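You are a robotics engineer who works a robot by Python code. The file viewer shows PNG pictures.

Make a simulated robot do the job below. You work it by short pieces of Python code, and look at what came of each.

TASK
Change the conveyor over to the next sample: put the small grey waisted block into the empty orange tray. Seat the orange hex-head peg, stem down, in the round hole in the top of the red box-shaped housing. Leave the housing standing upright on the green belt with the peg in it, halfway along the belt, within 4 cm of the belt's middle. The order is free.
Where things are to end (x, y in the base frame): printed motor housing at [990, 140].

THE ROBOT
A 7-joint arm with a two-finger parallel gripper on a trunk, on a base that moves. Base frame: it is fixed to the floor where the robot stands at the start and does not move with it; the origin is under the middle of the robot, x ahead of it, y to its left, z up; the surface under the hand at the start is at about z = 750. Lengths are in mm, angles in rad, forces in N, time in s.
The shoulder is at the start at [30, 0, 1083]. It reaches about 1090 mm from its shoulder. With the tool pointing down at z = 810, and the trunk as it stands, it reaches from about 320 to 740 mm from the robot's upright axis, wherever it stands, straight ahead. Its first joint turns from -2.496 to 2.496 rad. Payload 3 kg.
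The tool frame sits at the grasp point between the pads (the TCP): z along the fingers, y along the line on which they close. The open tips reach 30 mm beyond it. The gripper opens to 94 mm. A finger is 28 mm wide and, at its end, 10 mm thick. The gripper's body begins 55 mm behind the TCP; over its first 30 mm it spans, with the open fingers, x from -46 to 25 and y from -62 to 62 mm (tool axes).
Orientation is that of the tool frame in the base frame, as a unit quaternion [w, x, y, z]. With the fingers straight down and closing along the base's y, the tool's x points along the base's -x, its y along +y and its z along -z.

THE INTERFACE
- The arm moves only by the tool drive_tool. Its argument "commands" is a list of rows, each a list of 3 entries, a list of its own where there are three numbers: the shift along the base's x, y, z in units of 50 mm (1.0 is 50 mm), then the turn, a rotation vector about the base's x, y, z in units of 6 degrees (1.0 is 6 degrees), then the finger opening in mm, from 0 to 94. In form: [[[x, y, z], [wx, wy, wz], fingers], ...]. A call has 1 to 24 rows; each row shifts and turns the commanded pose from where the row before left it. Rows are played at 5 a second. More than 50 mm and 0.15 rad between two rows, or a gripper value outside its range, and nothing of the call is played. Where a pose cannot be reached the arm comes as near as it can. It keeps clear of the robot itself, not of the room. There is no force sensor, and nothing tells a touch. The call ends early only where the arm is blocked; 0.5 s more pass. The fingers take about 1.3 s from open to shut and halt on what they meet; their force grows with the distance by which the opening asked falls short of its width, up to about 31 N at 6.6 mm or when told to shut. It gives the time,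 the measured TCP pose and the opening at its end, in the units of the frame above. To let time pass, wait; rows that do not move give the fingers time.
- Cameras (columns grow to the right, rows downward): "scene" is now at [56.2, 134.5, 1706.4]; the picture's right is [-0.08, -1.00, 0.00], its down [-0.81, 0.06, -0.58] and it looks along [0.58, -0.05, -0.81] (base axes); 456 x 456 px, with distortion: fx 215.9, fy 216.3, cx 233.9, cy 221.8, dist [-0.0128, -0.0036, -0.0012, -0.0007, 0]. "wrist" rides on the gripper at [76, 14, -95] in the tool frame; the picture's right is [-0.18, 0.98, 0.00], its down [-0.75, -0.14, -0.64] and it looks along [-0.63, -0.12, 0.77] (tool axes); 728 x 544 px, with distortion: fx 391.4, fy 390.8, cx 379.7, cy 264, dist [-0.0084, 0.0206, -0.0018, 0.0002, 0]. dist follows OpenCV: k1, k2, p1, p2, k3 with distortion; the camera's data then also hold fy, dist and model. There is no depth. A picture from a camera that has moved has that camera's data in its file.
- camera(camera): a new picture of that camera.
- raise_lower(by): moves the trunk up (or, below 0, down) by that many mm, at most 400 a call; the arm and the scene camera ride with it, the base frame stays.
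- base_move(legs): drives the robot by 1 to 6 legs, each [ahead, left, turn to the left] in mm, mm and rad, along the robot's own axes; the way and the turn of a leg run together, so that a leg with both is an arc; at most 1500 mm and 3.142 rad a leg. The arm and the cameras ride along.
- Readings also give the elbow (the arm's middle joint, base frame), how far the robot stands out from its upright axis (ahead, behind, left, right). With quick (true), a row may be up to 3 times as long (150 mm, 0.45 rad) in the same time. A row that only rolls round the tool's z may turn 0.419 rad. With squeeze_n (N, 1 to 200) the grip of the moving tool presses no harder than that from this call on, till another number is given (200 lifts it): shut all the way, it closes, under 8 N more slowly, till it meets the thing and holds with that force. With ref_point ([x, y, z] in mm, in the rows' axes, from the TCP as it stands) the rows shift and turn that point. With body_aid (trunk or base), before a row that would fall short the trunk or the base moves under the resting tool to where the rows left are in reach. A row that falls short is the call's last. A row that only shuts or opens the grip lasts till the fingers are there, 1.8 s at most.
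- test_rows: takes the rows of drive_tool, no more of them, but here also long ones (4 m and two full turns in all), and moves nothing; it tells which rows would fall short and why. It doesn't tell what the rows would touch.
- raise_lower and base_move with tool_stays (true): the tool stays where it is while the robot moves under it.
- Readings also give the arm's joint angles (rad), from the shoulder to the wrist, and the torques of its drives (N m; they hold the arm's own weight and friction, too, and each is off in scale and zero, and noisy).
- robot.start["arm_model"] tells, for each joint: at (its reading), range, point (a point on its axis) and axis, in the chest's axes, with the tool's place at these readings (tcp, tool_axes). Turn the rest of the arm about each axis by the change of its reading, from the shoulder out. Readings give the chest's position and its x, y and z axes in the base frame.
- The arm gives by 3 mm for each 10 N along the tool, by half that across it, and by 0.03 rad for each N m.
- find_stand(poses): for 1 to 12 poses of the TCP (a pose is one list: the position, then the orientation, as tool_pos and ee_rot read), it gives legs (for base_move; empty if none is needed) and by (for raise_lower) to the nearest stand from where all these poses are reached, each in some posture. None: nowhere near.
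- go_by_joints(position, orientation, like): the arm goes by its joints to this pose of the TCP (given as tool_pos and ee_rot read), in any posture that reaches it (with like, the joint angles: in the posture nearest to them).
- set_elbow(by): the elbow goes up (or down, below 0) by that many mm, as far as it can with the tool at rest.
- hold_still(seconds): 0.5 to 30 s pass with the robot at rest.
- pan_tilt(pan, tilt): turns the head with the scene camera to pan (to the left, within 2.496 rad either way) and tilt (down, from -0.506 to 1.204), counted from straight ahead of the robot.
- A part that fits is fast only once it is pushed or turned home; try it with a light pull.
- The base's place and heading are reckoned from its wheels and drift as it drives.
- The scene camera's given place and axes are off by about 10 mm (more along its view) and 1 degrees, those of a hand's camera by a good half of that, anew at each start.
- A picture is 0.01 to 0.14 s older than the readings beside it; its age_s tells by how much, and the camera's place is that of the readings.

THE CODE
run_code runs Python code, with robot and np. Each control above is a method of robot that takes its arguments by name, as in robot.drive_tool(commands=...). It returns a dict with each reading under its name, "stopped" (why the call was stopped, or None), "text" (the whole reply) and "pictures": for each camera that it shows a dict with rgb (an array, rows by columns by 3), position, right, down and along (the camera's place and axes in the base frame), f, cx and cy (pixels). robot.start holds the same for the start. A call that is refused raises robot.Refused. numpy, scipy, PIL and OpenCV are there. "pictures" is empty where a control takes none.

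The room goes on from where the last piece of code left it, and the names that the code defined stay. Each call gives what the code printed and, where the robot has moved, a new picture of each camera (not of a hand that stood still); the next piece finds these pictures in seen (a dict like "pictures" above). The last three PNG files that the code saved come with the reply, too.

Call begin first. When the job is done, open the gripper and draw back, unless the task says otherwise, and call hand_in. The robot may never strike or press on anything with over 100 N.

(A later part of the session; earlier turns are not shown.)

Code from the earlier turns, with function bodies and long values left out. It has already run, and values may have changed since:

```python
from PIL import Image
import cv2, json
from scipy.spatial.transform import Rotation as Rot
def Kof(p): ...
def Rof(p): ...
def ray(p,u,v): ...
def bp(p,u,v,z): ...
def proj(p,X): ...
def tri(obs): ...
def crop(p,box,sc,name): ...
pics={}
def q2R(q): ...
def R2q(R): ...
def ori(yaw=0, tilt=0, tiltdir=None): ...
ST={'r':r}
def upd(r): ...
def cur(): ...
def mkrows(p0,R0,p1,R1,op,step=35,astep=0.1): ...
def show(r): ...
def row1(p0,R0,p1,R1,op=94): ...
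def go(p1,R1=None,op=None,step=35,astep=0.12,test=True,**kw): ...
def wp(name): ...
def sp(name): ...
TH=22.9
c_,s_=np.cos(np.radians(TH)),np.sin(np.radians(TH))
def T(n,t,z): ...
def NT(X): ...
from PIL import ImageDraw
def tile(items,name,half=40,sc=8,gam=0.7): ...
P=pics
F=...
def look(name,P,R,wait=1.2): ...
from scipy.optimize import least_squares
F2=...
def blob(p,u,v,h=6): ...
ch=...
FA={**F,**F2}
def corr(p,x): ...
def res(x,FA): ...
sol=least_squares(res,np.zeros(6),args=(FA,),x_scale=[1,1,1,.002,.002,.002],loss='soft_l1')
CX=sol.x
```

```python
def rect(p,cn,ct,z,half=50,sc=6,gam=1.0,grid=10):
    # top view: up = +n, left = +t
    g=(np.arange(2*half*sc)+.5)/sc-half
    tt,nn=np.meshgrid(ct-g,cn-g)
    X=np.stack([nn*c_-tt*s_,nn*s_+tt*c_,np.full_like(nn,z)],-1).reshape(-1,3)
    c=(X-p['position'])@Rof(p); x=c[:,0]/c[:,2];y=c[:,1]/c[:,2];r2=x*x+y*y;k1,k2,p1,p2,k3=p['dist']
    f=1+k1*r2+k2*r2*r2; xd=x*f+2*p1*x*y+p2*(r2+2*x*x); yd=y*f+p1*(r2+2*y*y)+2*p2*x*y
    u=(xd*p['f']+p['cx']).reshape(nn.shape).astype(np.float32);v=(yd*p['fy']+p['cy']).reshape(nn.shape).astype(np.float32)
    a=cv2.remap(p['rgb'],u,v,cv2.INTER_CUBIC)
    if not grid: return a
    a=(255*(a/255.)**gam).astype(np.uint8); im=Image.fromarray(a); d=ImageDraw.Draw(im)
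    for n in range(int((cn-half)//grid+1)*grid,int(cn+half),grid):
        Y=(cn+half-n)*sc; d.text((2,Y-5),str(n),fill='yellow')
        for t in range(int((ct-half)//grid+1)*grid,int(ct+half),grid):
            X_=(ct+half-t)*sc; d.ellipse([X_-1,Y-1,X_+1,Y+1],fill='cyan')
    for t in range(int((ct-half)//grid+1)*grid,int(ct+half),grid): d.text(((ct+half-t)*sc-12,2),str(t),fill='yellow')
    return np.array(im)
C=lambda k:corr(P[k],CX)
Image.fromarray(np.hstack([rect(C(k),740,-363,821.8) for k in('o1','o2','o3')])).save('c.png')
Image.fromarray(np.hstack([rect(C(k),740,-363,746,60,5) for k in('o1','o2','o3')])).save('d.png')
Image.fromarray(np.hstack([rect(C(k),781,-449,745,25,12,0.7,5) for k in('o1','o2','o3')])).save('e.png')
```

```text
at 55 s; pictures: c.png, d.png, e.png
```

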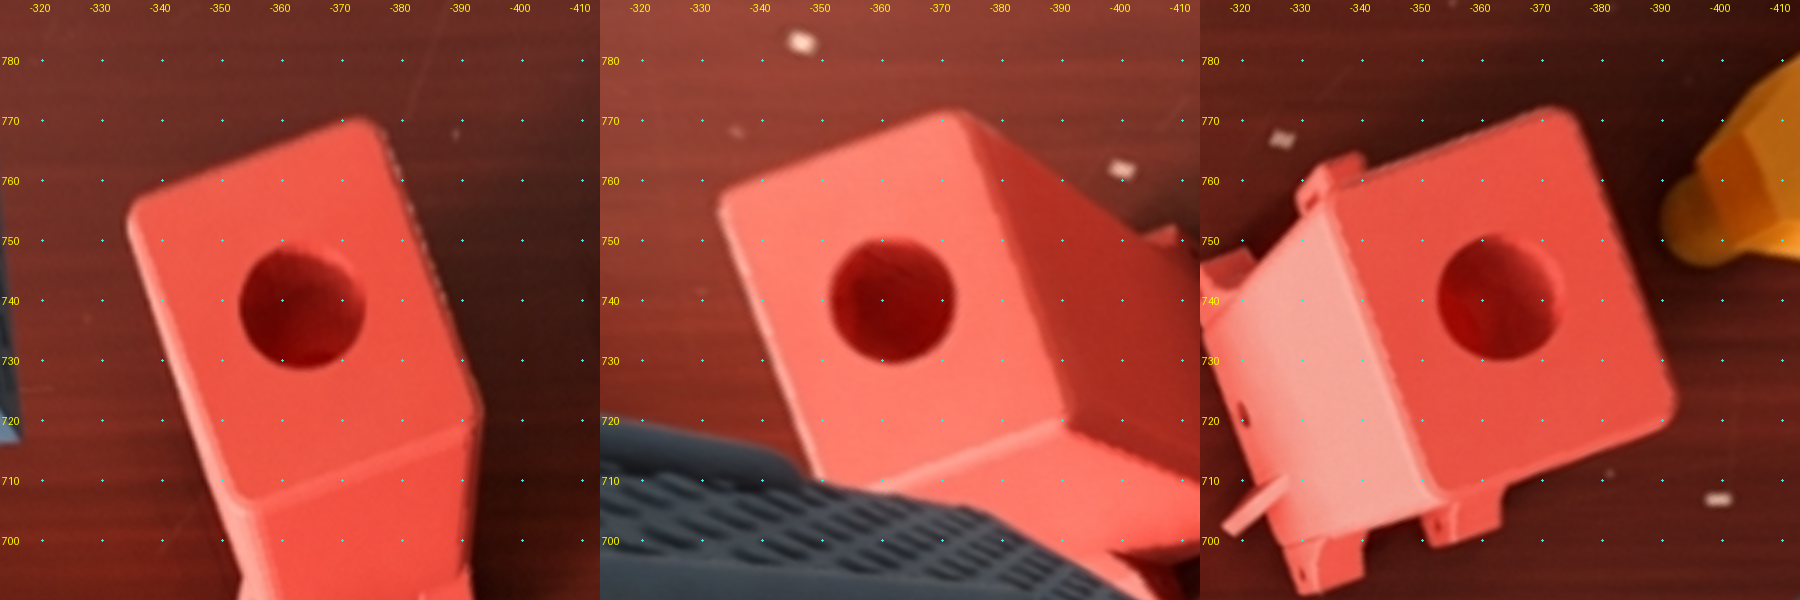

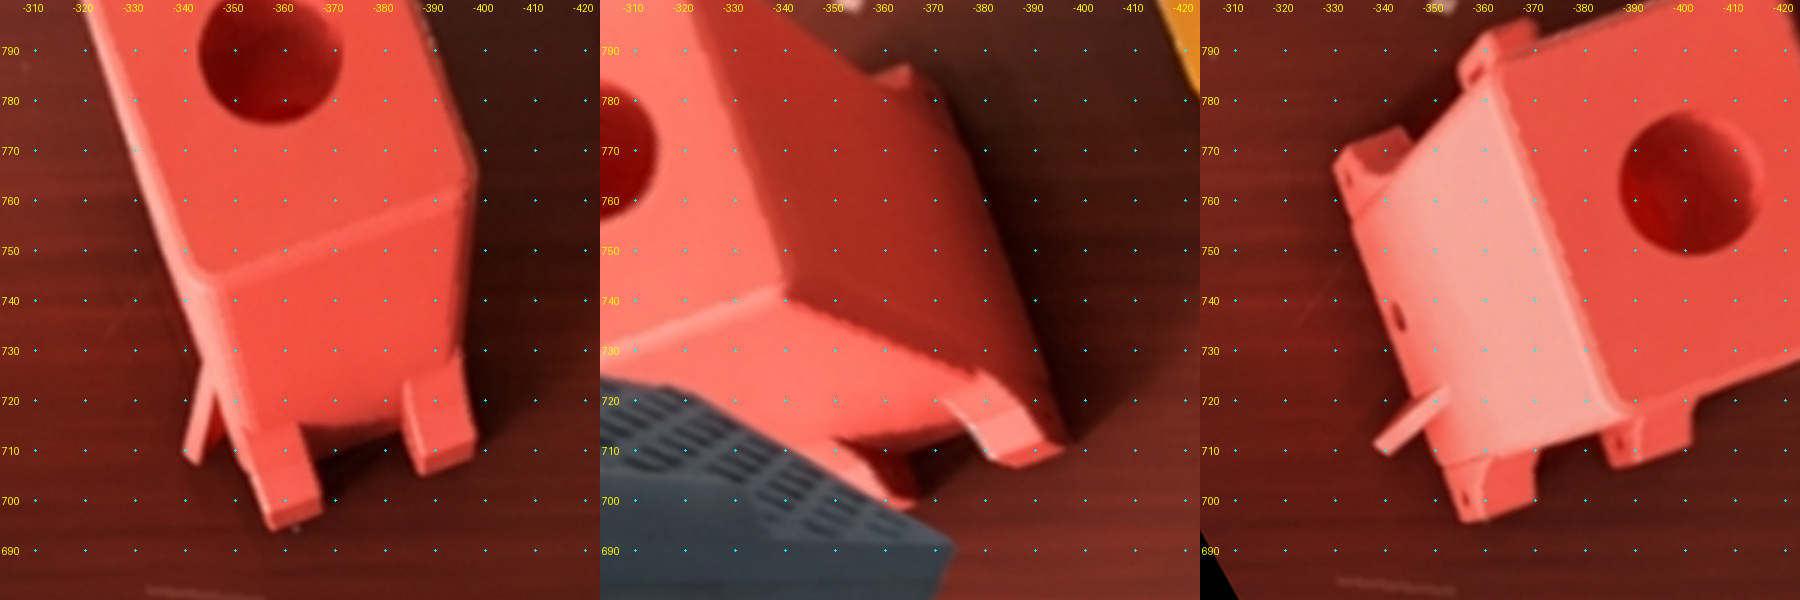

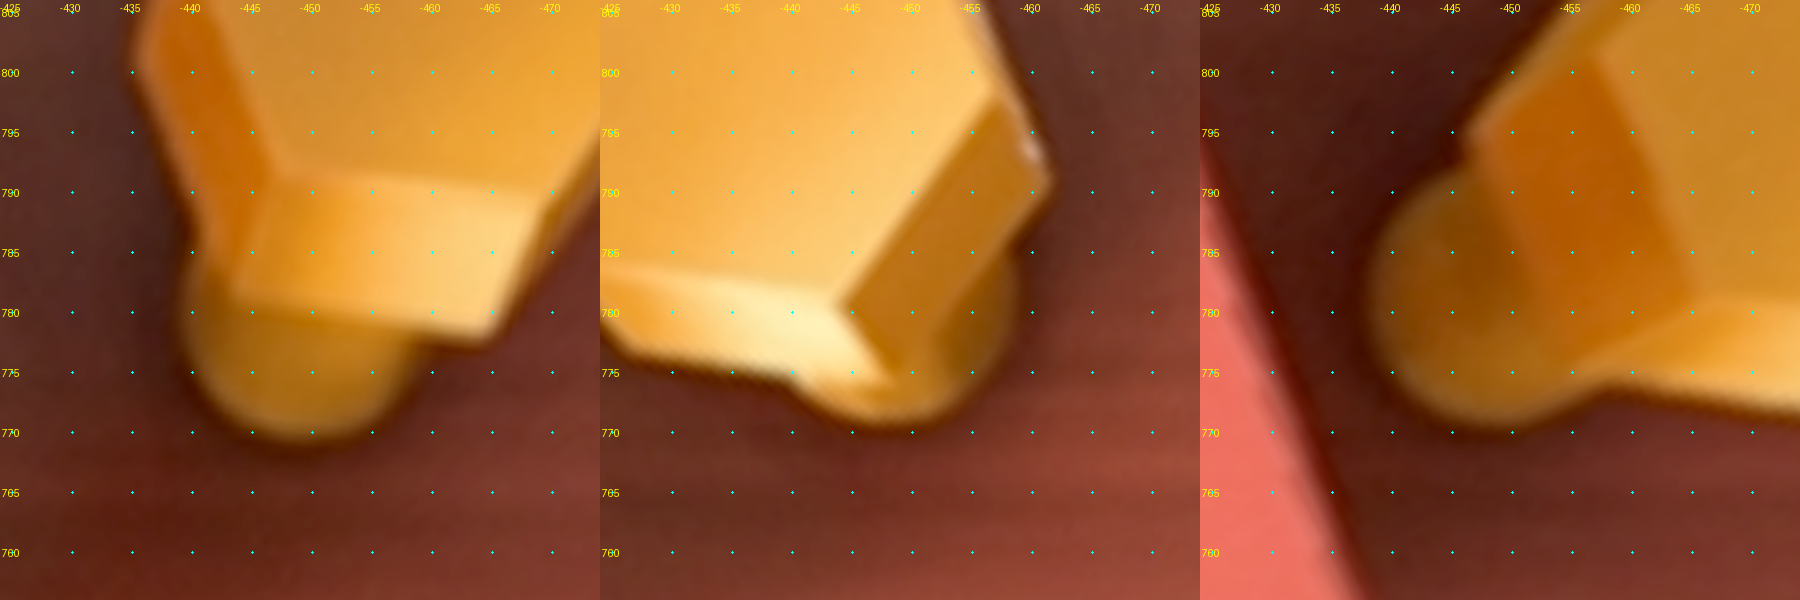

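```python
def grip(op,n=1,**kw):
    ST['op']=op; r=upd(robot.drive_tool(commands=[[[0,0,0],[0,0,0],op]]*n,**kw)); show(r); return r
for k in('o1','o2','o3'):
    Rt=q2R(P[k]['q']).as_matrix(); print(Rt.T@(P[k]['position']-P[k]['tp']),(Rt.T@Rof(P[k])).T.round(4).tolist())
RG=ori(TH+21.7)
look('g1',T(715,-400,900),RG)
grip(0,2); wp('shut')
grip(34,2); wp('f34')
grip(70,2)
look('g2',T(745,-480,880),RG)
Image.fromarray(np.hstack([pics['g1']['rgb'],pics['shut']['rgb']])).save('a.png')
```

```text
[ 76.95  13.04 -93.86] [[-0.1839, 0.9829, 0.0029], [-0.7544, -0.1392, -0.6415], [-0.6301, -0.1204, 0.7671]]
[ 75.23  13.63 -94.28] [[-0.1834, 0.983, -0.002], [-0.7514, -0.1415, -0.6446], [-0.6339, -0.1167, 0.7645]]
[ 77.96  15.98 -95.06] [[-0.1841, 0.9829, 0.0012], [-0.7546, -0.1407, -0.6409], [-0.6298, -0.1188, 0.7676]]
t 57.3 pos [817.3, -90.3, 899.4] q [0.002, -0.377, 0.926, 0.002] open 94.0 stopped None
  j [0.176, 0.468, 0.031, 0.161, -0.005, 0.363, -0.613] tq [0.47, -19.57, -1.33, -5.74, 0.19, 0.38, -0.07] base [125.3, -223.1, 0.395] trunk [-175.0, 215.0]
t 60.2 pos [817.3, -90.3, 899.7] q [-0.001, -0.378, 0.926, 0.003] open 0.0 stopped None
  j [0.176, 0.469, 0.031, 0.157, -0.003, 0.367, -0.614] tq [0.36, -21.05, -1.55, -3.58, 0.19, -0.07, -0.05] base [125.2, -223.1, 0.395] trunk [-175.0, 215.0]
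t 61.2 pos [817.2, -90.4, 900.5] q [0.003, -0.376, 0.927, 0.003] open 34.1 stopped None
  j [0.178, 0.468, 0.031, 0.162, -0.003, 0.361, -0.616] tq [0.52, -21.3, -1.62, -3.65, 0.12, -0.08, -0.15] base [125.2, -223.1, 0.395] trunk [-175.0, 215.0]
t 62.2 pos [817.0, -90.1, 900.1] q [0.002, -0.377, 0.926, 0.001] open 70.2 stopped None
  j [0.176, 0.468, 0.03, 0.162, -0.007, 0.361, -0.611] tq [0.5, -21.08, -1.15, -3.65, 0.15, -0.05, -0.1] base [125.2, -223.1, 0.395] trunk [-175.0, 215.0]
t 63.5 pos [874.2, -151.5, 882.3] q [-0.002, -0.377, 0.926, 0.003] open 70.2 stopped None
  j [0.286, 0.571, 0.021, -0.01, 0.009, 0.49, -0.707] tq [0.11, -21.24, -1.39, -4.29, 0.12, -0.07, -0.1] base [125.2, -223.0, 0.395] trunk [-175.0, 215.0]
at 65 s; pictures: scene, wrist, a.png
```

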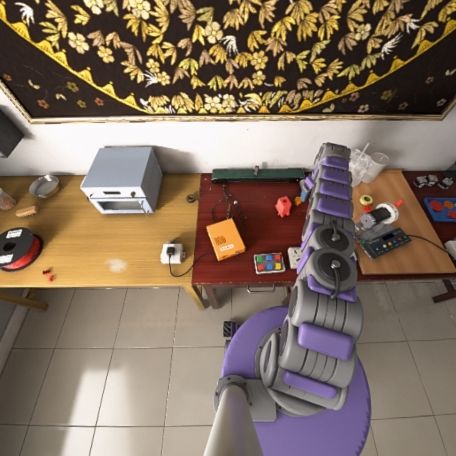

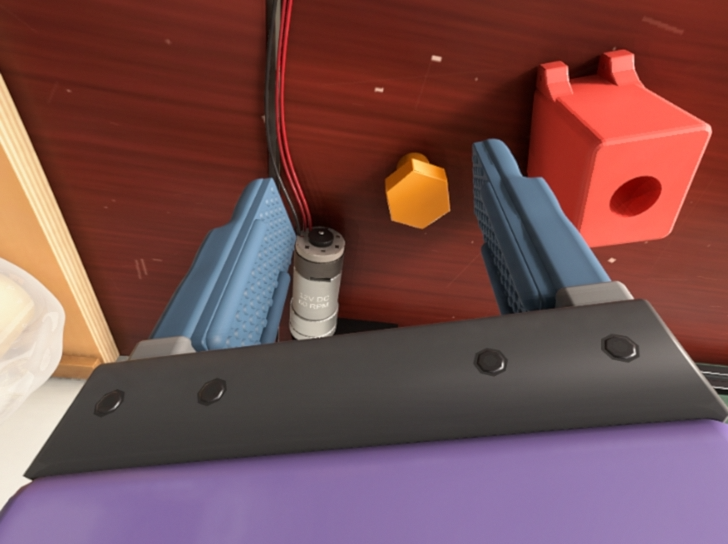

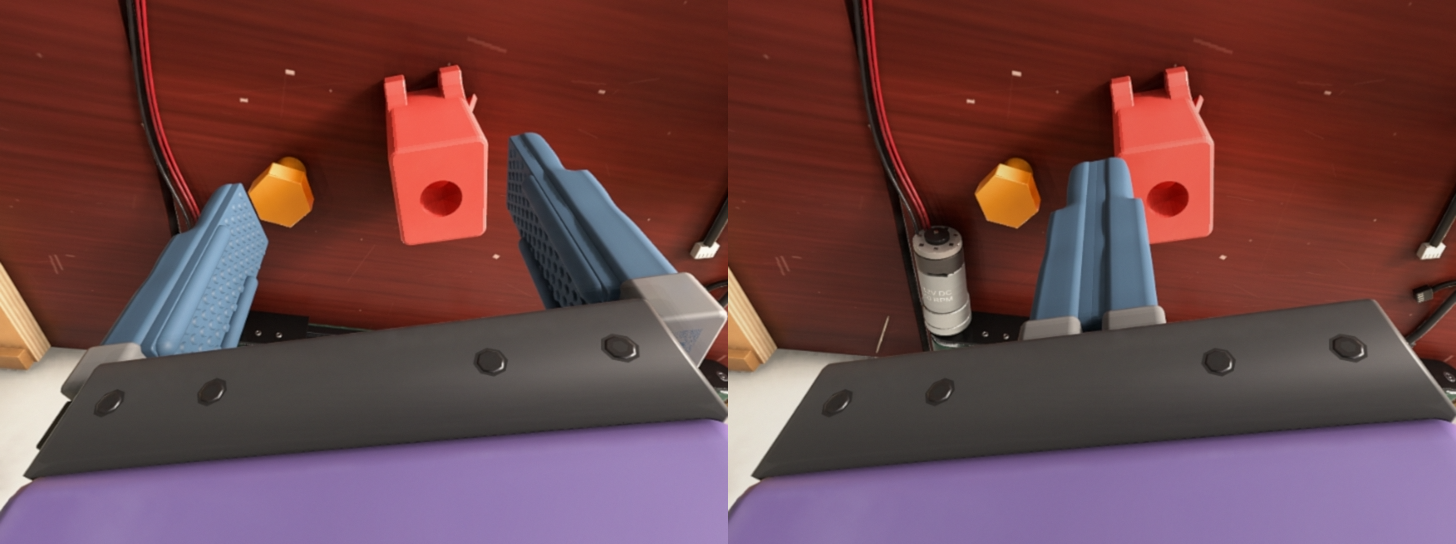

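```python
sc_=sp('s1'); crop(sc_,(180,260,380,360),8,'a.png')
go(T(700,-420,950),RG)
r=upd(robot.raise_lower(by=-150,tool_stays=True)); show(r); print(r['text'])
def can(P1,R1):
    p0,R0=cur(); return robot.test_rows(commands=[row1(p0,R0,P1,R1)])['text']
print(can(T(781,-449,802),RG)); print(can(T(781,-449,880),RG)); print(can(T(963,-235,815),ori(TH-23,40)));print(can(T(963,-255,830),ori(TH,40)))
```

```text
t 66.1 pos [806.7, -114.4, 948.0] q [0.0, -0.381, 0.924, -0.003] open 70.2 stopped None
  j [0.098, 0.429, 0.113, 0.19, -0.077, 0.361, -0.668] tq [1.07, -21.58, -2.05, -3.62, 0.2, -0.19, -0.09] base [125.1, -223.2, 0.395] trunk [-173.0, 217.0]
t 68.9 pos [806.1, -115.8, 948.3] q [0.001, -0.381, 0.924, -0.004] open 70.2 stopped None
  j [0.117, 0.356, 0.096, 0.171, -0.098, 0.459, -0.654] tq [0.72, -20.22, -2.35, -4.22, 0.22, 0.02, -0.1] base [125.2, -223.1, 0.395] trunk [-35.0, 355.0]
t: 68.9
tool_pos: [806.1, -115.8, 948.3]
ee_rot: [0.001, -0.381, 0.924, -0.004]
opening: 70.2
joint angles: [0.117, 0.356, 0.096, 0.171, -0.098, 0.459, -0.654]
joint torques: [0.72, -20.22, -2.35, -4.22, 0.22, 0.02, -0.1]
elbow: [592.5, -141.2, 1273.4]
trunk travel left (down, up): [-35.0, 355.0]
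robot x, y, heading: [125.2, -223.1, 0.395]
stands out: [734.0, 289.0, 260.0, 269.0]
chest position: [128.2, -220.7, 1027.8]
chest axes: [[0.9232, 0.3844, -0.0029], [-0.3844, 0.9232, 0.0004], [0.0029, 0.0007, 1.0]]
head pan, tilt: [-0.002, 0.998]
would fall short: row 1 (row 1: the arm can't take that pose from this posture; short by 32.0 mm and 0.0 rad; no clear posture reaches the last pose from here; it does with the base 100.0 mm ahead and 0.0 to the left; it does with the tool turned by [-0.192, -0.192, 0.0] rad about the base axes; with body_aid the robot looks for a place from which the rows are in reach)
would fall short: row 1 (row 1: the arm can't take that pose from this posture; short by 25.0 mm and 0.0 rad; no clear posture reaches the last pose from here; it does with the base 100.0 mm ahead and 0.0 to the left; it does with the tool turned by [-0.192, -0.192, 0.0] rad about the base axes; with body_aid the robot looks for a place from which the rows are in reach)
would fall short: row 1 (row 1: the arm can't take that pose from this posture; short by 70.0 mm and 0.192 rad; no clear posture reaches the last pose from here; it does with the base 100.0 mm ahead and 0.0 to the left; it does with the tool turned by [0.279, -0.367, 0.244] rad about the base axes; with body_aid the robot looks for a place from which the rows are in reach)
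would fall short: row 1 (row 1: the arm can't take that pose from this posture; short by 50.0 mm and 0.105 rad; no clear posture reaches the last pose from here; it does with the base 100.0 mm ahead and 0.0 to the left; it does with the tool turned by [0.105, -0.244, 0.0] rad about the base axes; with body_aid the robot looks for a place from which the rows are in reach)
at 69 s; pictures: scene, wrist, a.png
```

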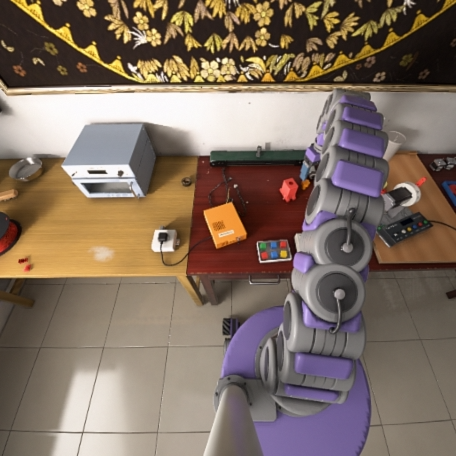

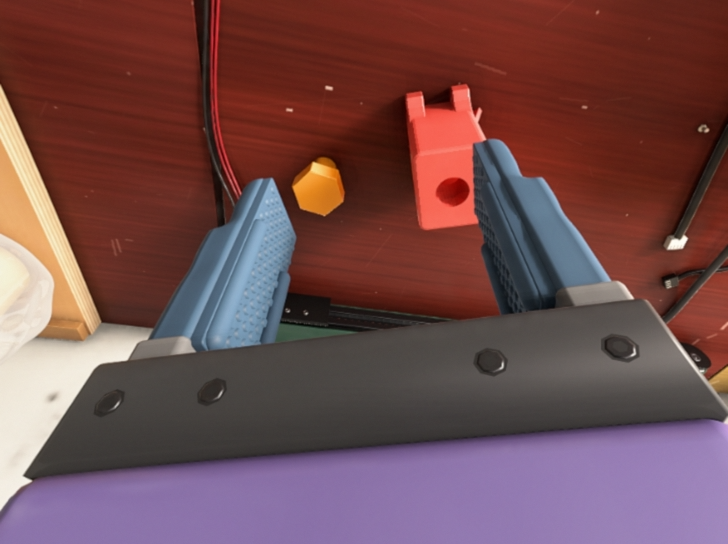

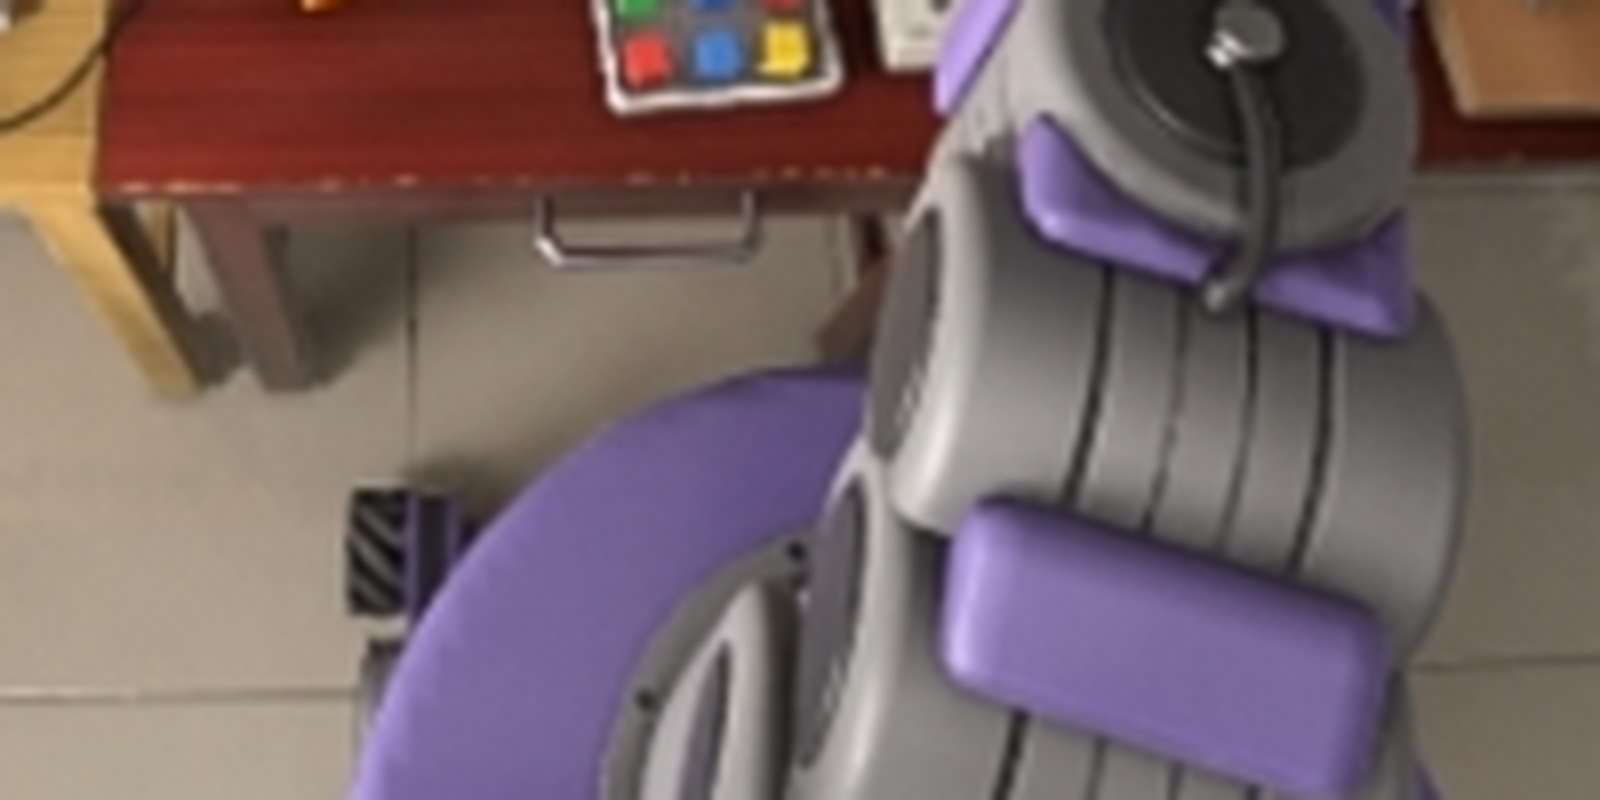

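```python
f=lambda u,v,z:NT(bp(sc_,180+u/8,260+v/8,z))
print('wheel',f(352,490,60),f(460,495,60),f(352,612,60))
print('legL',f(262,390,0),f(312,388,0),'yellow',f(160,395,0),f(197,390,0),'legR',f(818,350,0))
print('edge',f(105,195,745),f(900,180,745),'handle',f(550,262,690),f(750,250,690))
print('legs h2',NT(bp(pics['h2'],230+700/6,300+478/6,0)),NT(bp(pics['h2'],230+700/6,300+520/6,0)),NT(bp(pics['h2'],230+800/6,300+545/6,0)),NT(bp(pics['h2'],230+800/6,300+568/6,0)))
print('legL h2',NT(bp(pics['h2'],230+232/6,300+312/6,0)),NT(bp(pics['h2'],230+268/6,300+322/6,0)))
print('wheel h2',bp(pics['h2'],230+175/6,300+342/6,60),bp(pics['h2'],230+238/6,300+410/6,60),bp(pics['h2'],230+55/6,300+520/6,150))
import re
def reach(tilt,z=830,yaw=0):
    p0,R0=cur(); R=ori(TH+yaw,tilt)
    rows=[row1(p0,R0,T(740,-254,z),R)]+[[(T(10,0,0)/50).tolist(),[0,0,0],94]]*23
    t=robot.test_rows(commands=rows)['text']; m=re.search(r'row (\d+)',t)
    return (740+10*(int(m.group(1))-2)-27,t[t.find('('):][:90]) if m else t
for tilt in(0,20,30,40,50,60): print(tilt,reach(tilt))
for P_,R_ in ((T(963,-235,815),ori(TH-23,35)),(T(963,-255,830),ori(TH,35)),(T(781,-449,802),RG)):
    print(robot.find_stand(poses=[P_.tolist()+R2q(R_)])['text'])
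```

```text
wheel [307.88 -45.85  60.  ] [ 303.11 -139.7    60.  ] [213.15 -47.46  60.  ]
legL [402.33  41.6    0.  ] [403.76  -4.73   0.  ] yellow [398.56 135.91   0.  ] [402.74 101.91   0.  ] legR [ 433.19 -478.89    0.  ]
edge [363.77  64.04 745.  ] [ 368.29 -375.13  745.  ] handle [ 339.77 -183.14  690.  ] [ 345.42 -298.07  690.  ]
legs h2 [ 437.58 -477.34    0.  ] [ 399.47 -481.29    0.  ] [ 416.96 -581.95    0.  ] [ 396.55 -583.28    0.  ]
legL h2 [394.54  36.44   0.  ] [400.85  -4.49   0.  ]
wheel h2 [271.83 212.56  60.  ] [273.15 123.89  60.  ] [ 65.37 193.46 150.  ]
0 (763, "(row 7: the arm can't take that pose from this posture; short by 9.0 mm and 0.0 rad; no cl")
20 (843, "(row 15: the arm can't take that pose from this posture; short by 9.0 mm and 0.0 rad; no c")
30 (883, "(row 19: the arm can't take that pose from this posture; short by 13.0 mm and 0.0 rad; no ")
40 (913, "(row 22: the arm can't take that pose from this posture; short by 12.0 mm and 0.0 rad; no ")
50 (933, '(row 24: joint 2 at its end (1 is at the shoulder); short by 6.0 mm and 0.0 rad; no clear ')
60 every row is in reach
legs: [[75.0, 0.0, 0.0]]
by: 0.0
legs: [[75.0, 0.0, 0.0]]
by: 0.0
legs: [[75.0, 0.0, 0.0]]
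by: 0.0
at 69 s; pictures: scene, wrist
```

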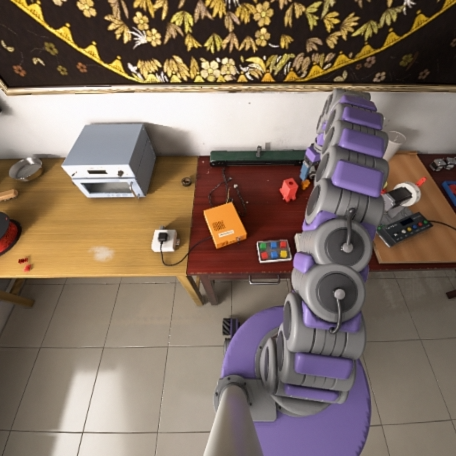

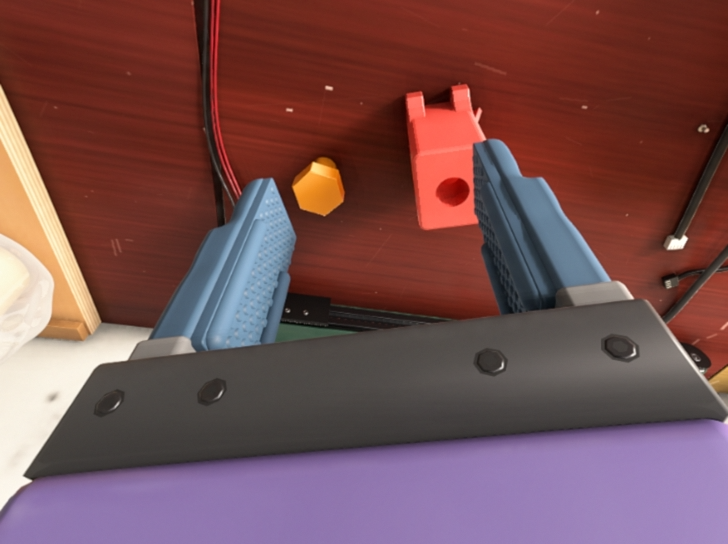

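```python
r=upd(robot.base_move(legs=[[65,5,0]])); show(r)
r=upd(robot.hold_still(seconds=4)); show(r); print(NT(list(r['robot x, y, heading'][:2])+[0]))
look('g3',T(705,-430,900),RG,2)
look('g4',T(765,-455,880),RG,2)
look('g5',T(750,-400,890),RG,2)
Image.fromarray(np.hstack([pics['g3']['rgb'],pics['g4']['rgb']])).save('a.png')
```

```text
t 70.5 pos [863.7, -84.6, 946.6] q [0.0, -0.381, 0.924, -0.004] open 70.2 stopped None
  j [0.117, 0.358, 0.096, 0.171, -0.098, 0.459, -0.654] tq [0.83, -20.49, -2.34, -4.24, 0.16, -0.03, -0.09] base [178.5, -194.6, 0.39] trunk [-36.0, 354.0]
t 74.5 pos [863.3, -85.9, 947.4] q [0.0, -0.381, 0.924, -0.003] open 70.2 stopped None
  j [0.117, 0.358, 0.096, 0.171, -0.098, 0.459, -0.654] tq [0.37, -20.39, -3.27, -4.31, 0.15, -0.1, -0.09] base [178.7, -194.9, 0.39] trunk [-36.0, 354.0]
[  88.78 -249.08    0.  ]
t 75.9 pos [815.1, -121.5, 900.0] q [0.0, -0.382, 0.924, 0.003] open 70.2 stopped None
  j [0.162, 0.318, 0.115, 0.278, -0.148, 0.356, -0.67] tq [0.54, -19.14, -3.07, -3.53, 0.14, -0.11, -0.07] base [178.6, -194.9, 0.39] trunk [-36.0, 354.0]
t 78.8 pos [885.0, -119.4, 877.4] q [-0.003, -0.378, 0.926, -0.002] open 70.2 stopped None
  j [0.138, 0.41, 0.12, 0.148, -0.086, 0.438, -0.721] tq [0.25, -19.87, -2.83, -5.62, 0.09, 0.48, -0.03] base [178.9, -194.9, 0.39] trunk [-36.0, 354.0]
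t 82.0 pos [845.7, -78.5, 890.4] q [0.001, -0.378, 0.926, 0.002] open 70.2 stopped None
  j [0.105, 0.358, 0.101, 0.222, -0.099, 0.389, -0.625] tq [0.24, -20.29, -2.89, -4.1, 0.22, -0.14, -0.13] base [178.7, -195.1, 0.39] trunk [-36.0, 354.0]
at 84 s; pictures: scene, wrist, a.png
```

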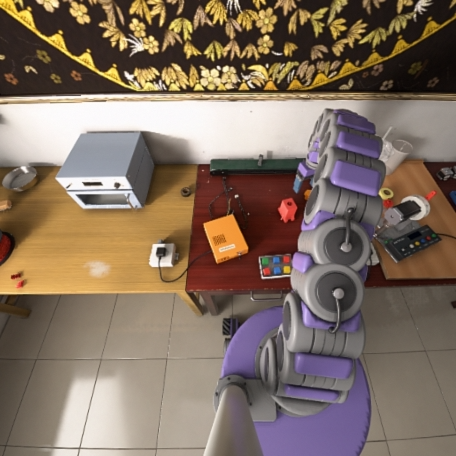

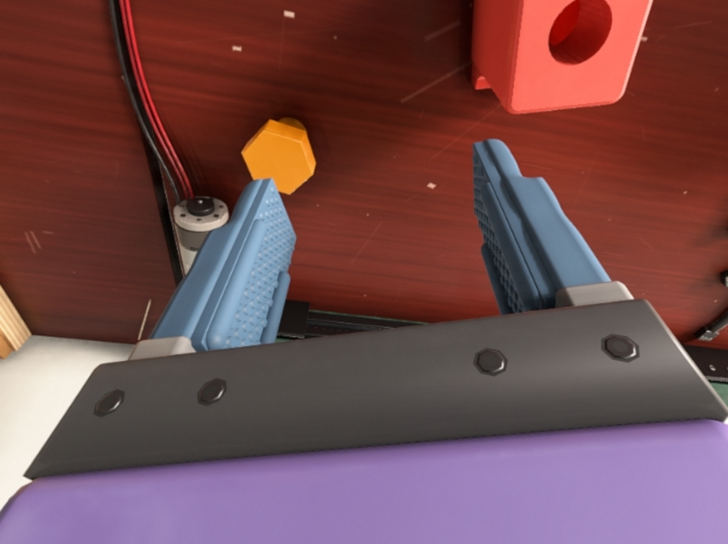

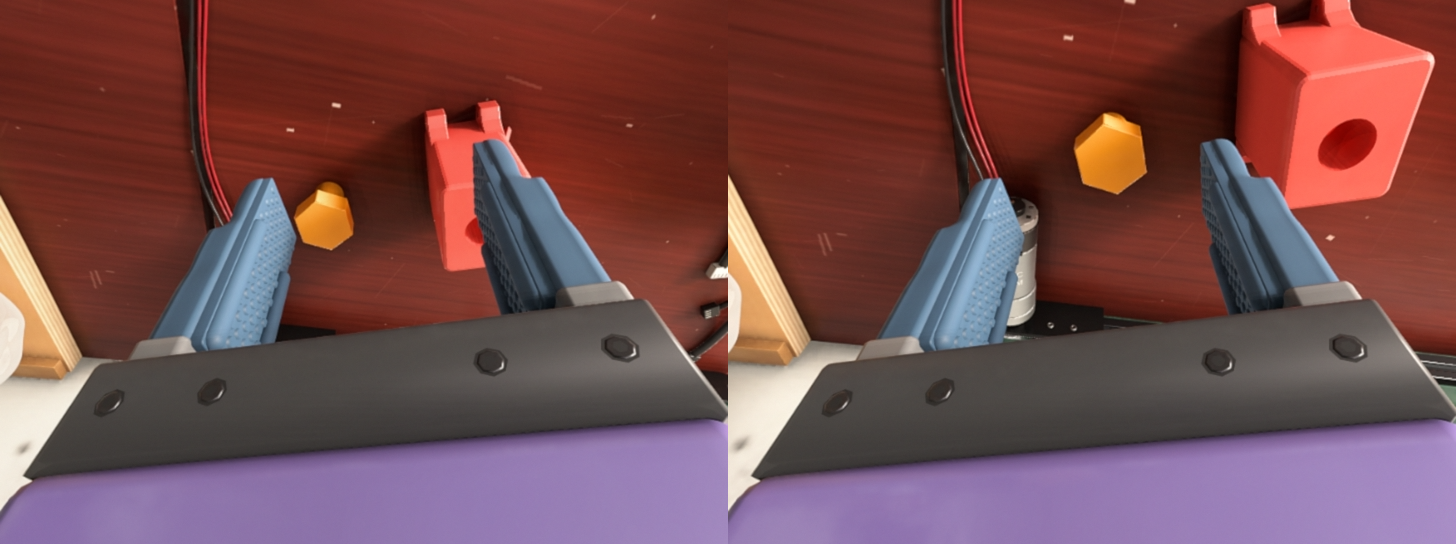

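```python
ks=[k for k in pics if 'tp' in pics[k]]
cp=np.array([q2R(P[k]['q']).as_matrix().T@(P[k]['position']-P[k]['tp']) for k in ks]); print(cp.mean(0),cp.std(0))
Rc=Rot.from_matrix([q2R(P[k]['q']).as_matrix().T@Rof(P[k]) for k in ks]); Rm=Rc.mean(); print(Rm.as_matrix().T.round(4).tolist(),np.degrees((Rc*Rm.inv()).as_rotvec()).std(0))
CT=dict(P['g3']); CT['position']=np.array([76.2,14.,-95.]); CT['right'],CT['down'],CT['along']=Rm.as_matrix().T
tile([(P['g1'],250,210),(P['g1'],520,165),(P['shut'],372,180)],'a.png',half=38,sc=8)
tile([(P['g4'],280,205),(P['g4'],490,170),(P['f34'],372,185)],'b.png',half=60,sc=5)
tile([(P['g3'],324,217),(P['g4'],382,153),(P['g5'],280,155)],'c.png',half=44,sc=7,gam=1)
```

```text
[ 76.71  14.51 -94.  ] [0.96 0.93 0.54]
[[-0.1839, 0.9829, 0.0007], [-0.7534, -0.1405, -0.6424], [-0.6313, -0.1187, 0.7664]] [0.09 0.1  0.04]
at 84 s; pictures: a.png, b.png, c.png
```

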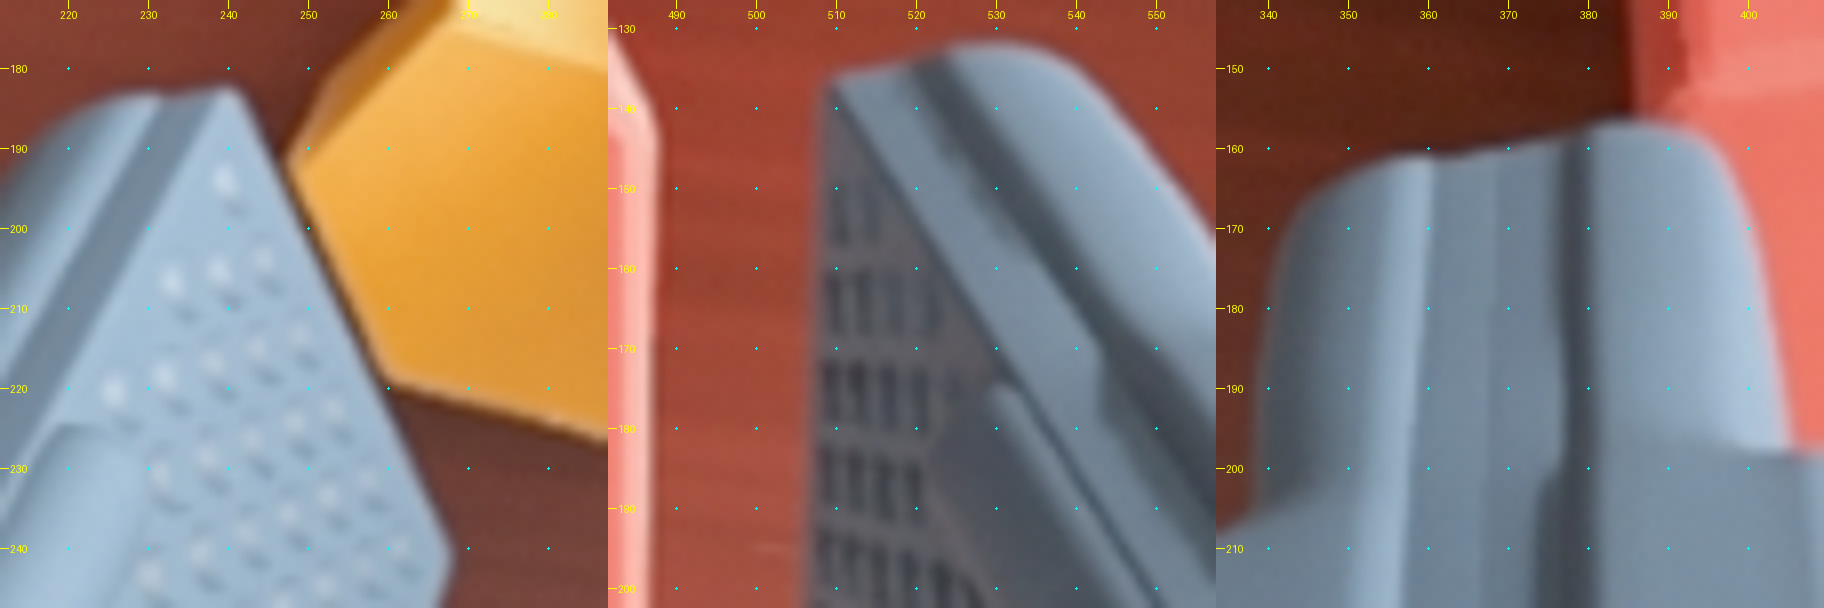

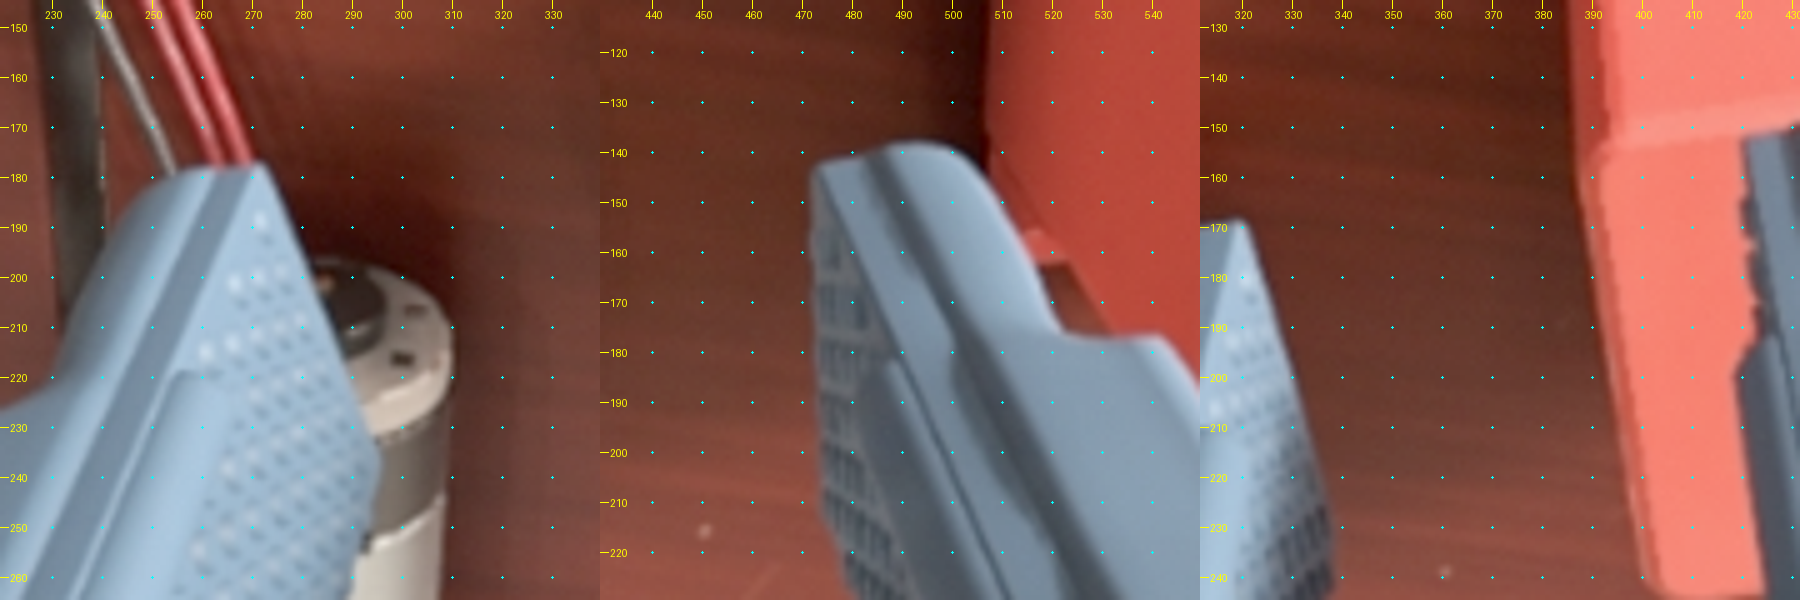

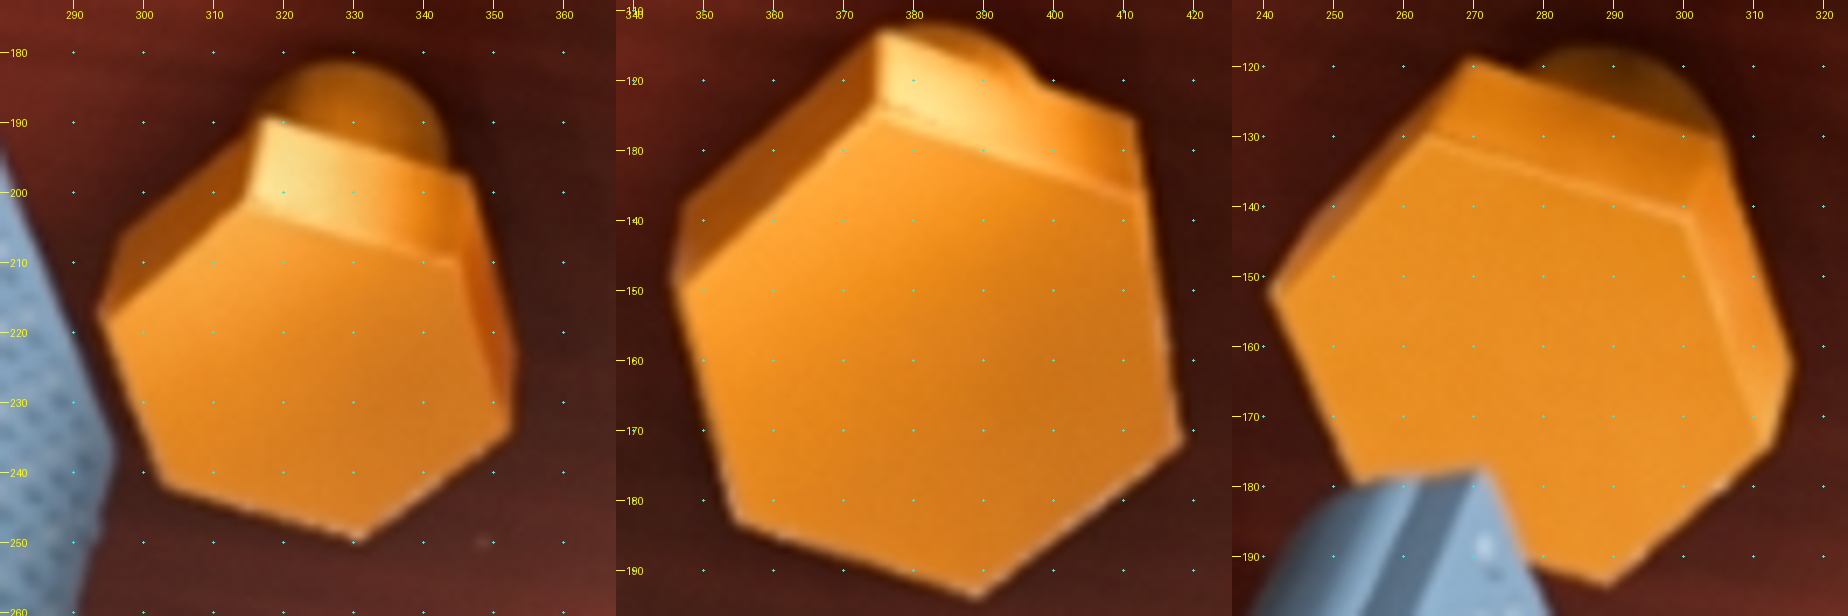

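```python
F3={'A2':[('g3',315,201.7),('g4',374.7,124),('g5',263.3,130)],
'B2':[('g3',345,210.2),('g4',413,137),('g5',301,142)],
'C2':[('g3',352.5,234.2),('g4',418.5,171.7),('g5',312.7,174)],
'D2':[('g3',331,250),('g4',389,194),('g5',289.2,194.3)],
'E2':[('g3',302.7,242),('g4',354.7,183)],
'F2':[('g3',293.7,217.3),('g4',345.7,149),('g5',240.7,152.3)],
'Ab2':[('g3',317,189.2),('g4',375,112.8),('g5',269,118.7)],
'Bb2':[('g3',346.7,197.8),('g4',411.5,125.5),('g5',305.5,130.7)]}
ch={'c1b':[('g3',336,105),('g5',289,14)],'c2b':[('g3',290,130),('g4',340,37),('g5',237,48)],'c4b':[('g4',602,237),('g5',431,185)]}
for k,l in ch.items(): F3[k]=[(a,)+blob(P[a],u,v,8) for a,u,v in l]
FA={**F,**F2,**F3}
fing=[(-47,240.8,182.3),(47,508.5,136.3),(-35.1,271.5,177),(35.1,472.3,142.3),(0,368.8,160),(-17.05,320,168.5)]
def fres(x):
    c=corr(CT,x); xz=x[6:8]
    return np.concatenate([proj(c,[xz[0],y,xz[1]])[0]-[u,v] for y,u,v in fing])
def res2(x): return np.r_[res(x[:6],FA),fres(x),(x[7]-30)/1.0]
x0=np.r_[CX,12,30]
s1=least_squares(lambda z:fres(np.r_[CX,z]),[12,30]); print('fingers with old',s1.x,s1.fun)
sol=least_squares(res2,x0,x_scale=[1,1,1,.002,.002,.002,1,1],loss='soft_l1'); print(sol.x[:3],np.degrees(sol.x[3:6]),sol.x[6:],np.std(sol.fun),fres(sol.x))
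CX2=sol.x[:6]
for k,l in FA.items():
    X,e=tri([(corr(P[a],CX2),u,v) for a,u,v in l]); print(k,NT(X),[x.tolist() for x in e])
```

```text
fingers with old [13.44 35.67] [-2.11  0.43 -8.53  0.76 -2.14  0.39 -7.95  1.01 -5.05  0.91 -2.85  0.55]
[0.4  2.25 1.59] [-0.77  0.44  0.19] [14.14 30.18] 2.590858526674019 [-0.94  0.49 -0.45 -0.63  0.01  0.25 -0.63 -0.21 -0.19  0.21  0.72  0.12]
dot [ 956.08 -230.3   794.94] [[0.5, 0.2], [-0.2, -0.0], [-0.3, -0.1]]
botR [ 952.24 -238.71  785.84] [[0.5, -0.1], [-0.3, 0.1], [-0.3, 0.0]]
botL [ 959.75 -221.99  785.3 ] [[0.6, 0.2], [-0.3, 0.1], [-0.4, -0.2]]
topFR [ 953.79 -238.96  838.89] [[0.4, 0.0], [-0.2, -0.0], [-0.2, 0.0]]
topFL [ 960.15 -222.78  838.83] [[0.6, 0.2], [-0.3, 0.2], [-0.5, -0.4]]
topBR [ 969.22 -245.92  839.08] [[0.5, 0.1], [-0.2, -0.0], [-0.3, -0.0]]
topBL [ 976.18 -229.7   839.02] [[0.4, 0.3], [-0.2, -0.2], [-0.3, -0.0]]
axleL [918.75  -2.55 771.81] [[1.1, 0.2], [-0.5, 0.0], [-0.7, -0.2]]
scrL1 [919.33 -32.67 775.63] [[0.5, 0.3], [-0.2, -0.2], [-0.3, -0.1]]
scrL2 [920.84 -49.74 774.  ] [[0.0, 0.0], [-0.1, 0.5], [-0.2, -0.6]]
scrR1 [ 930.26 -465.29  772.21] [[0.0, 0.1], [0.0, -0.1]]
scrR2 [ 928.15 -446.18  774.11] [[0.0, 0.2], [0.0, -0.2]]
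chip [ 828.44 -277.98  746.38] [[0.5, 0.6], [-0.9, 0.3], [-0.8, -0.1], [0.3, -1.4]]
A [ 763.04 -456.14  787.38] [[1.0, 0.7], [-0.0, -1.0], [-0.3, 0.2]]
B [ 765.7  -437.08  787.32] [[0.9, 0.3], [-0.3, -0.6], [-0.4, 0.3]]
C [ 783.75 -429.54  787.12] [[1.3, 1.1], [-0.2, -1.1], [-0.7, 0.1]]
D [ 799.66 -441.71  786.72] [[1.2, 0.5], [-0.2, -1.0], [-0.4, 0.4]]
E [ 796.56 -461.19  787.  ] [[0.9, 0.8], [-0.3, -0.7], [-0.6, -0.1]]
F [ 778.08 -467.85  787.63] [[1.5, 1.7], [0.2, -2.0], [-0.6, 0.0]]
Ab [ 762.79 -456.28  773.5 ] [[1.1, 1.4], [0.1, -1.4], [-0.5, -0.0]]
Bb [ 765.37 -436.82  773.8 ] [[1.1, 1.2], [-0.3, -0.9], [-0.8, -0.2]]
hole [ 739.16 -363.6   825.01] [[1.1, 1.4], [0.3, -1.3], [-0.4, 0.2]]
c1 [ 717.23 -451.93  746.85] [[1.4, 1.2], [-0.0, -1.3], [-0.6, 0.1]]
c2 [ 738.58 -478.89  746.8 ] [[1.5, 1.0], [-0.2, -1.3], [-0.6, 0.1]]
c4 [ 800.19 -351.54  745.9 ] [[0.5, -1.0], [-0.1, -0.5], [-0.9, 0.2], [0.4, 0.8]]
A2 [ 763.83 -455.35  786.01] [[-0.4, -0.2], [0.6, 1.1], [-0.0, -0.7]]
B2 [ 766.76 -436.01  785.56] [[0.1, 0.0], [0.0, 1.0], [-0.1, -0.8]]
C2 [ 784.56 -428.46  785.09] [[0.0, -0.1], [0.1, 1.0], [-0.1, -0.7]]
D2 [ 800.23 -440.79  785.36] [[-0.0, -0.3], [0.3, 0.9], [-0.2, -0.4]]
E2 [ 795.59 -460.19  787.41] [[-0.3, -0.2], [0.3, 0.3]]
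F2 [ 779.34 -467.49  784.46] [[-0.2, 0.2], [0.1, 0.5], [0.2, -0.6]]
Ab2 [ 763.56 -455.47  771.46] [[0.0, -0.1], [0.2, 0.8], [-0.2, -0.5]]
Bb2 [ 766.81 -435.69  770.44] [[0.1, -0.0], [0.0, 0.9], [-0.2, -0.7]]
c1b [ 717.77 -451.13  744.73] [[0.1, -0.0], [-0.1, 0.1]]
c2b [ 738.82 -478.15  745.59] [[-0.0, -0.1], [0.2, 0.8], [-0.2, -0.5]]
c4b [ 745.76 -382.74  867.51] [[11.2, -26.4], [-7.4, 24.1]]
at 84 s; pictures: none, as the robot has not moved
```

```python
FA.pop('c4b')
def res2(x): return np.r_[res(x[:6],FA),fres(x),(x[7]-30)/0.7,(x[6]-14)/0.7]
sol=least_squares(res2,sol.x,x_scale=[1,1,1,.002,.002,.002,1,1],loss='soft_l1'); print(sol.x[:3],np.degrees(sol.x[3:6]),sol.x[6:],np.std(sol.fun))
CX=sol.x[:6].copy(); CTc=corr(CT,CX)
H=np.array([NT(tri([(C(a),u,v) for a,u,v in FA[k+'2']])[0]) for k in 'ABCDEF']); print(H,H.mean(0),np.linalg.norm(H[:,:2]-H[:,:2].mean(0),axis=1))
ang=np.degrees(np.arctan2(*(H[:,:2]-H[:,:2].mean(0)).T[::-1])); print(ang%60)
for k in('c1b','c2b','Ab2','Bb2','hole','c1'): print(k,NT(tri([(C(a),u,v) for a,u,v in FA[k]])[0]))
# tool pose from the camera's reading (less noisy?)
def toolfrom(p):
    R=Rof(p)@Rof(CT).T; return np.array(p['position'])-R@CT['position'],Rot.from_matrix(R)
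def intool(p,X):
    t,R=toolfrom(p); return R.inv().apply(np.array(X)-t)
PEG=H.mean(0)
go(T(770,-445,890),RG,op=52)
look('g6',T(PEG[0],PEG[1],850),RG,1.5)
print(NT(toolfrom(P['g6'])[0]),np.degrees((toolfrom(P['g6'])[1]*RG.inv()).as_rotvec()))
```

```text
[0.35 2.55 1.71] [-0.7   0.45  0.25] [14.   30.12] 0.5900749203951341
[[ 763.93 -455.3   785.85]
 [ 766.86 -435.95  785.42]
 [ 784.68 -428.41  784.93]
 [ 800.36 -440.76  785.17]
 [ 795.83 -460.16  787.04]
 [ 779.45 -467.47  784.26]] [ 781.85 -448.01  785.44] [19.35 19.24 19.8  19.87 18.52 19.61]
[22.14 21.18 21.78 21.38 18.98 22.96]
c1b [ 717.76 -451.04  744.66]
c2b [ 738.83 -478.08  745.43]
Ab2 [ 763.64 -455.42  771.29]
Bb2 [ 766.9  -435.62  770.29]
hole [ 739.2  -363.58  825.06]
c1 [ 717.2  -451.82  746.7 ]
t 85.0 pos [881.6, -112.9, 890.4] q [0.001, -0.378, 0.926, -0.002] open 52.0 stopped None
  j [0.131, 0.398, 0.115, 0.155, -0.091, 0.436, -0.705] tq [0.18, -20.24, -2.78, -4.09, 0.06, 0.04, -0.03] base [178.7, -194.9, 0.39] trunk [-36.0, 354.0]
t 85.9 pos [894.6, -106.6, 849.2] q [0.0, -0.383, 0.924, -0.002] open 52.0 stopped None
  j [0.127, 0.438, 0.113, 0.126, -0.061, 0.438, -0.721] tq [0.44, -19.6, -2.25, -5.36, 0.06, 0.22, -0.09] base [178.7, -194.9, 0.39] trunk [-36.0, 354.0]
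[ 783.28 -445.99  849.  ] [-0.17 -0.12  0.26]
at 87 s; pictures: scene, wrist
```

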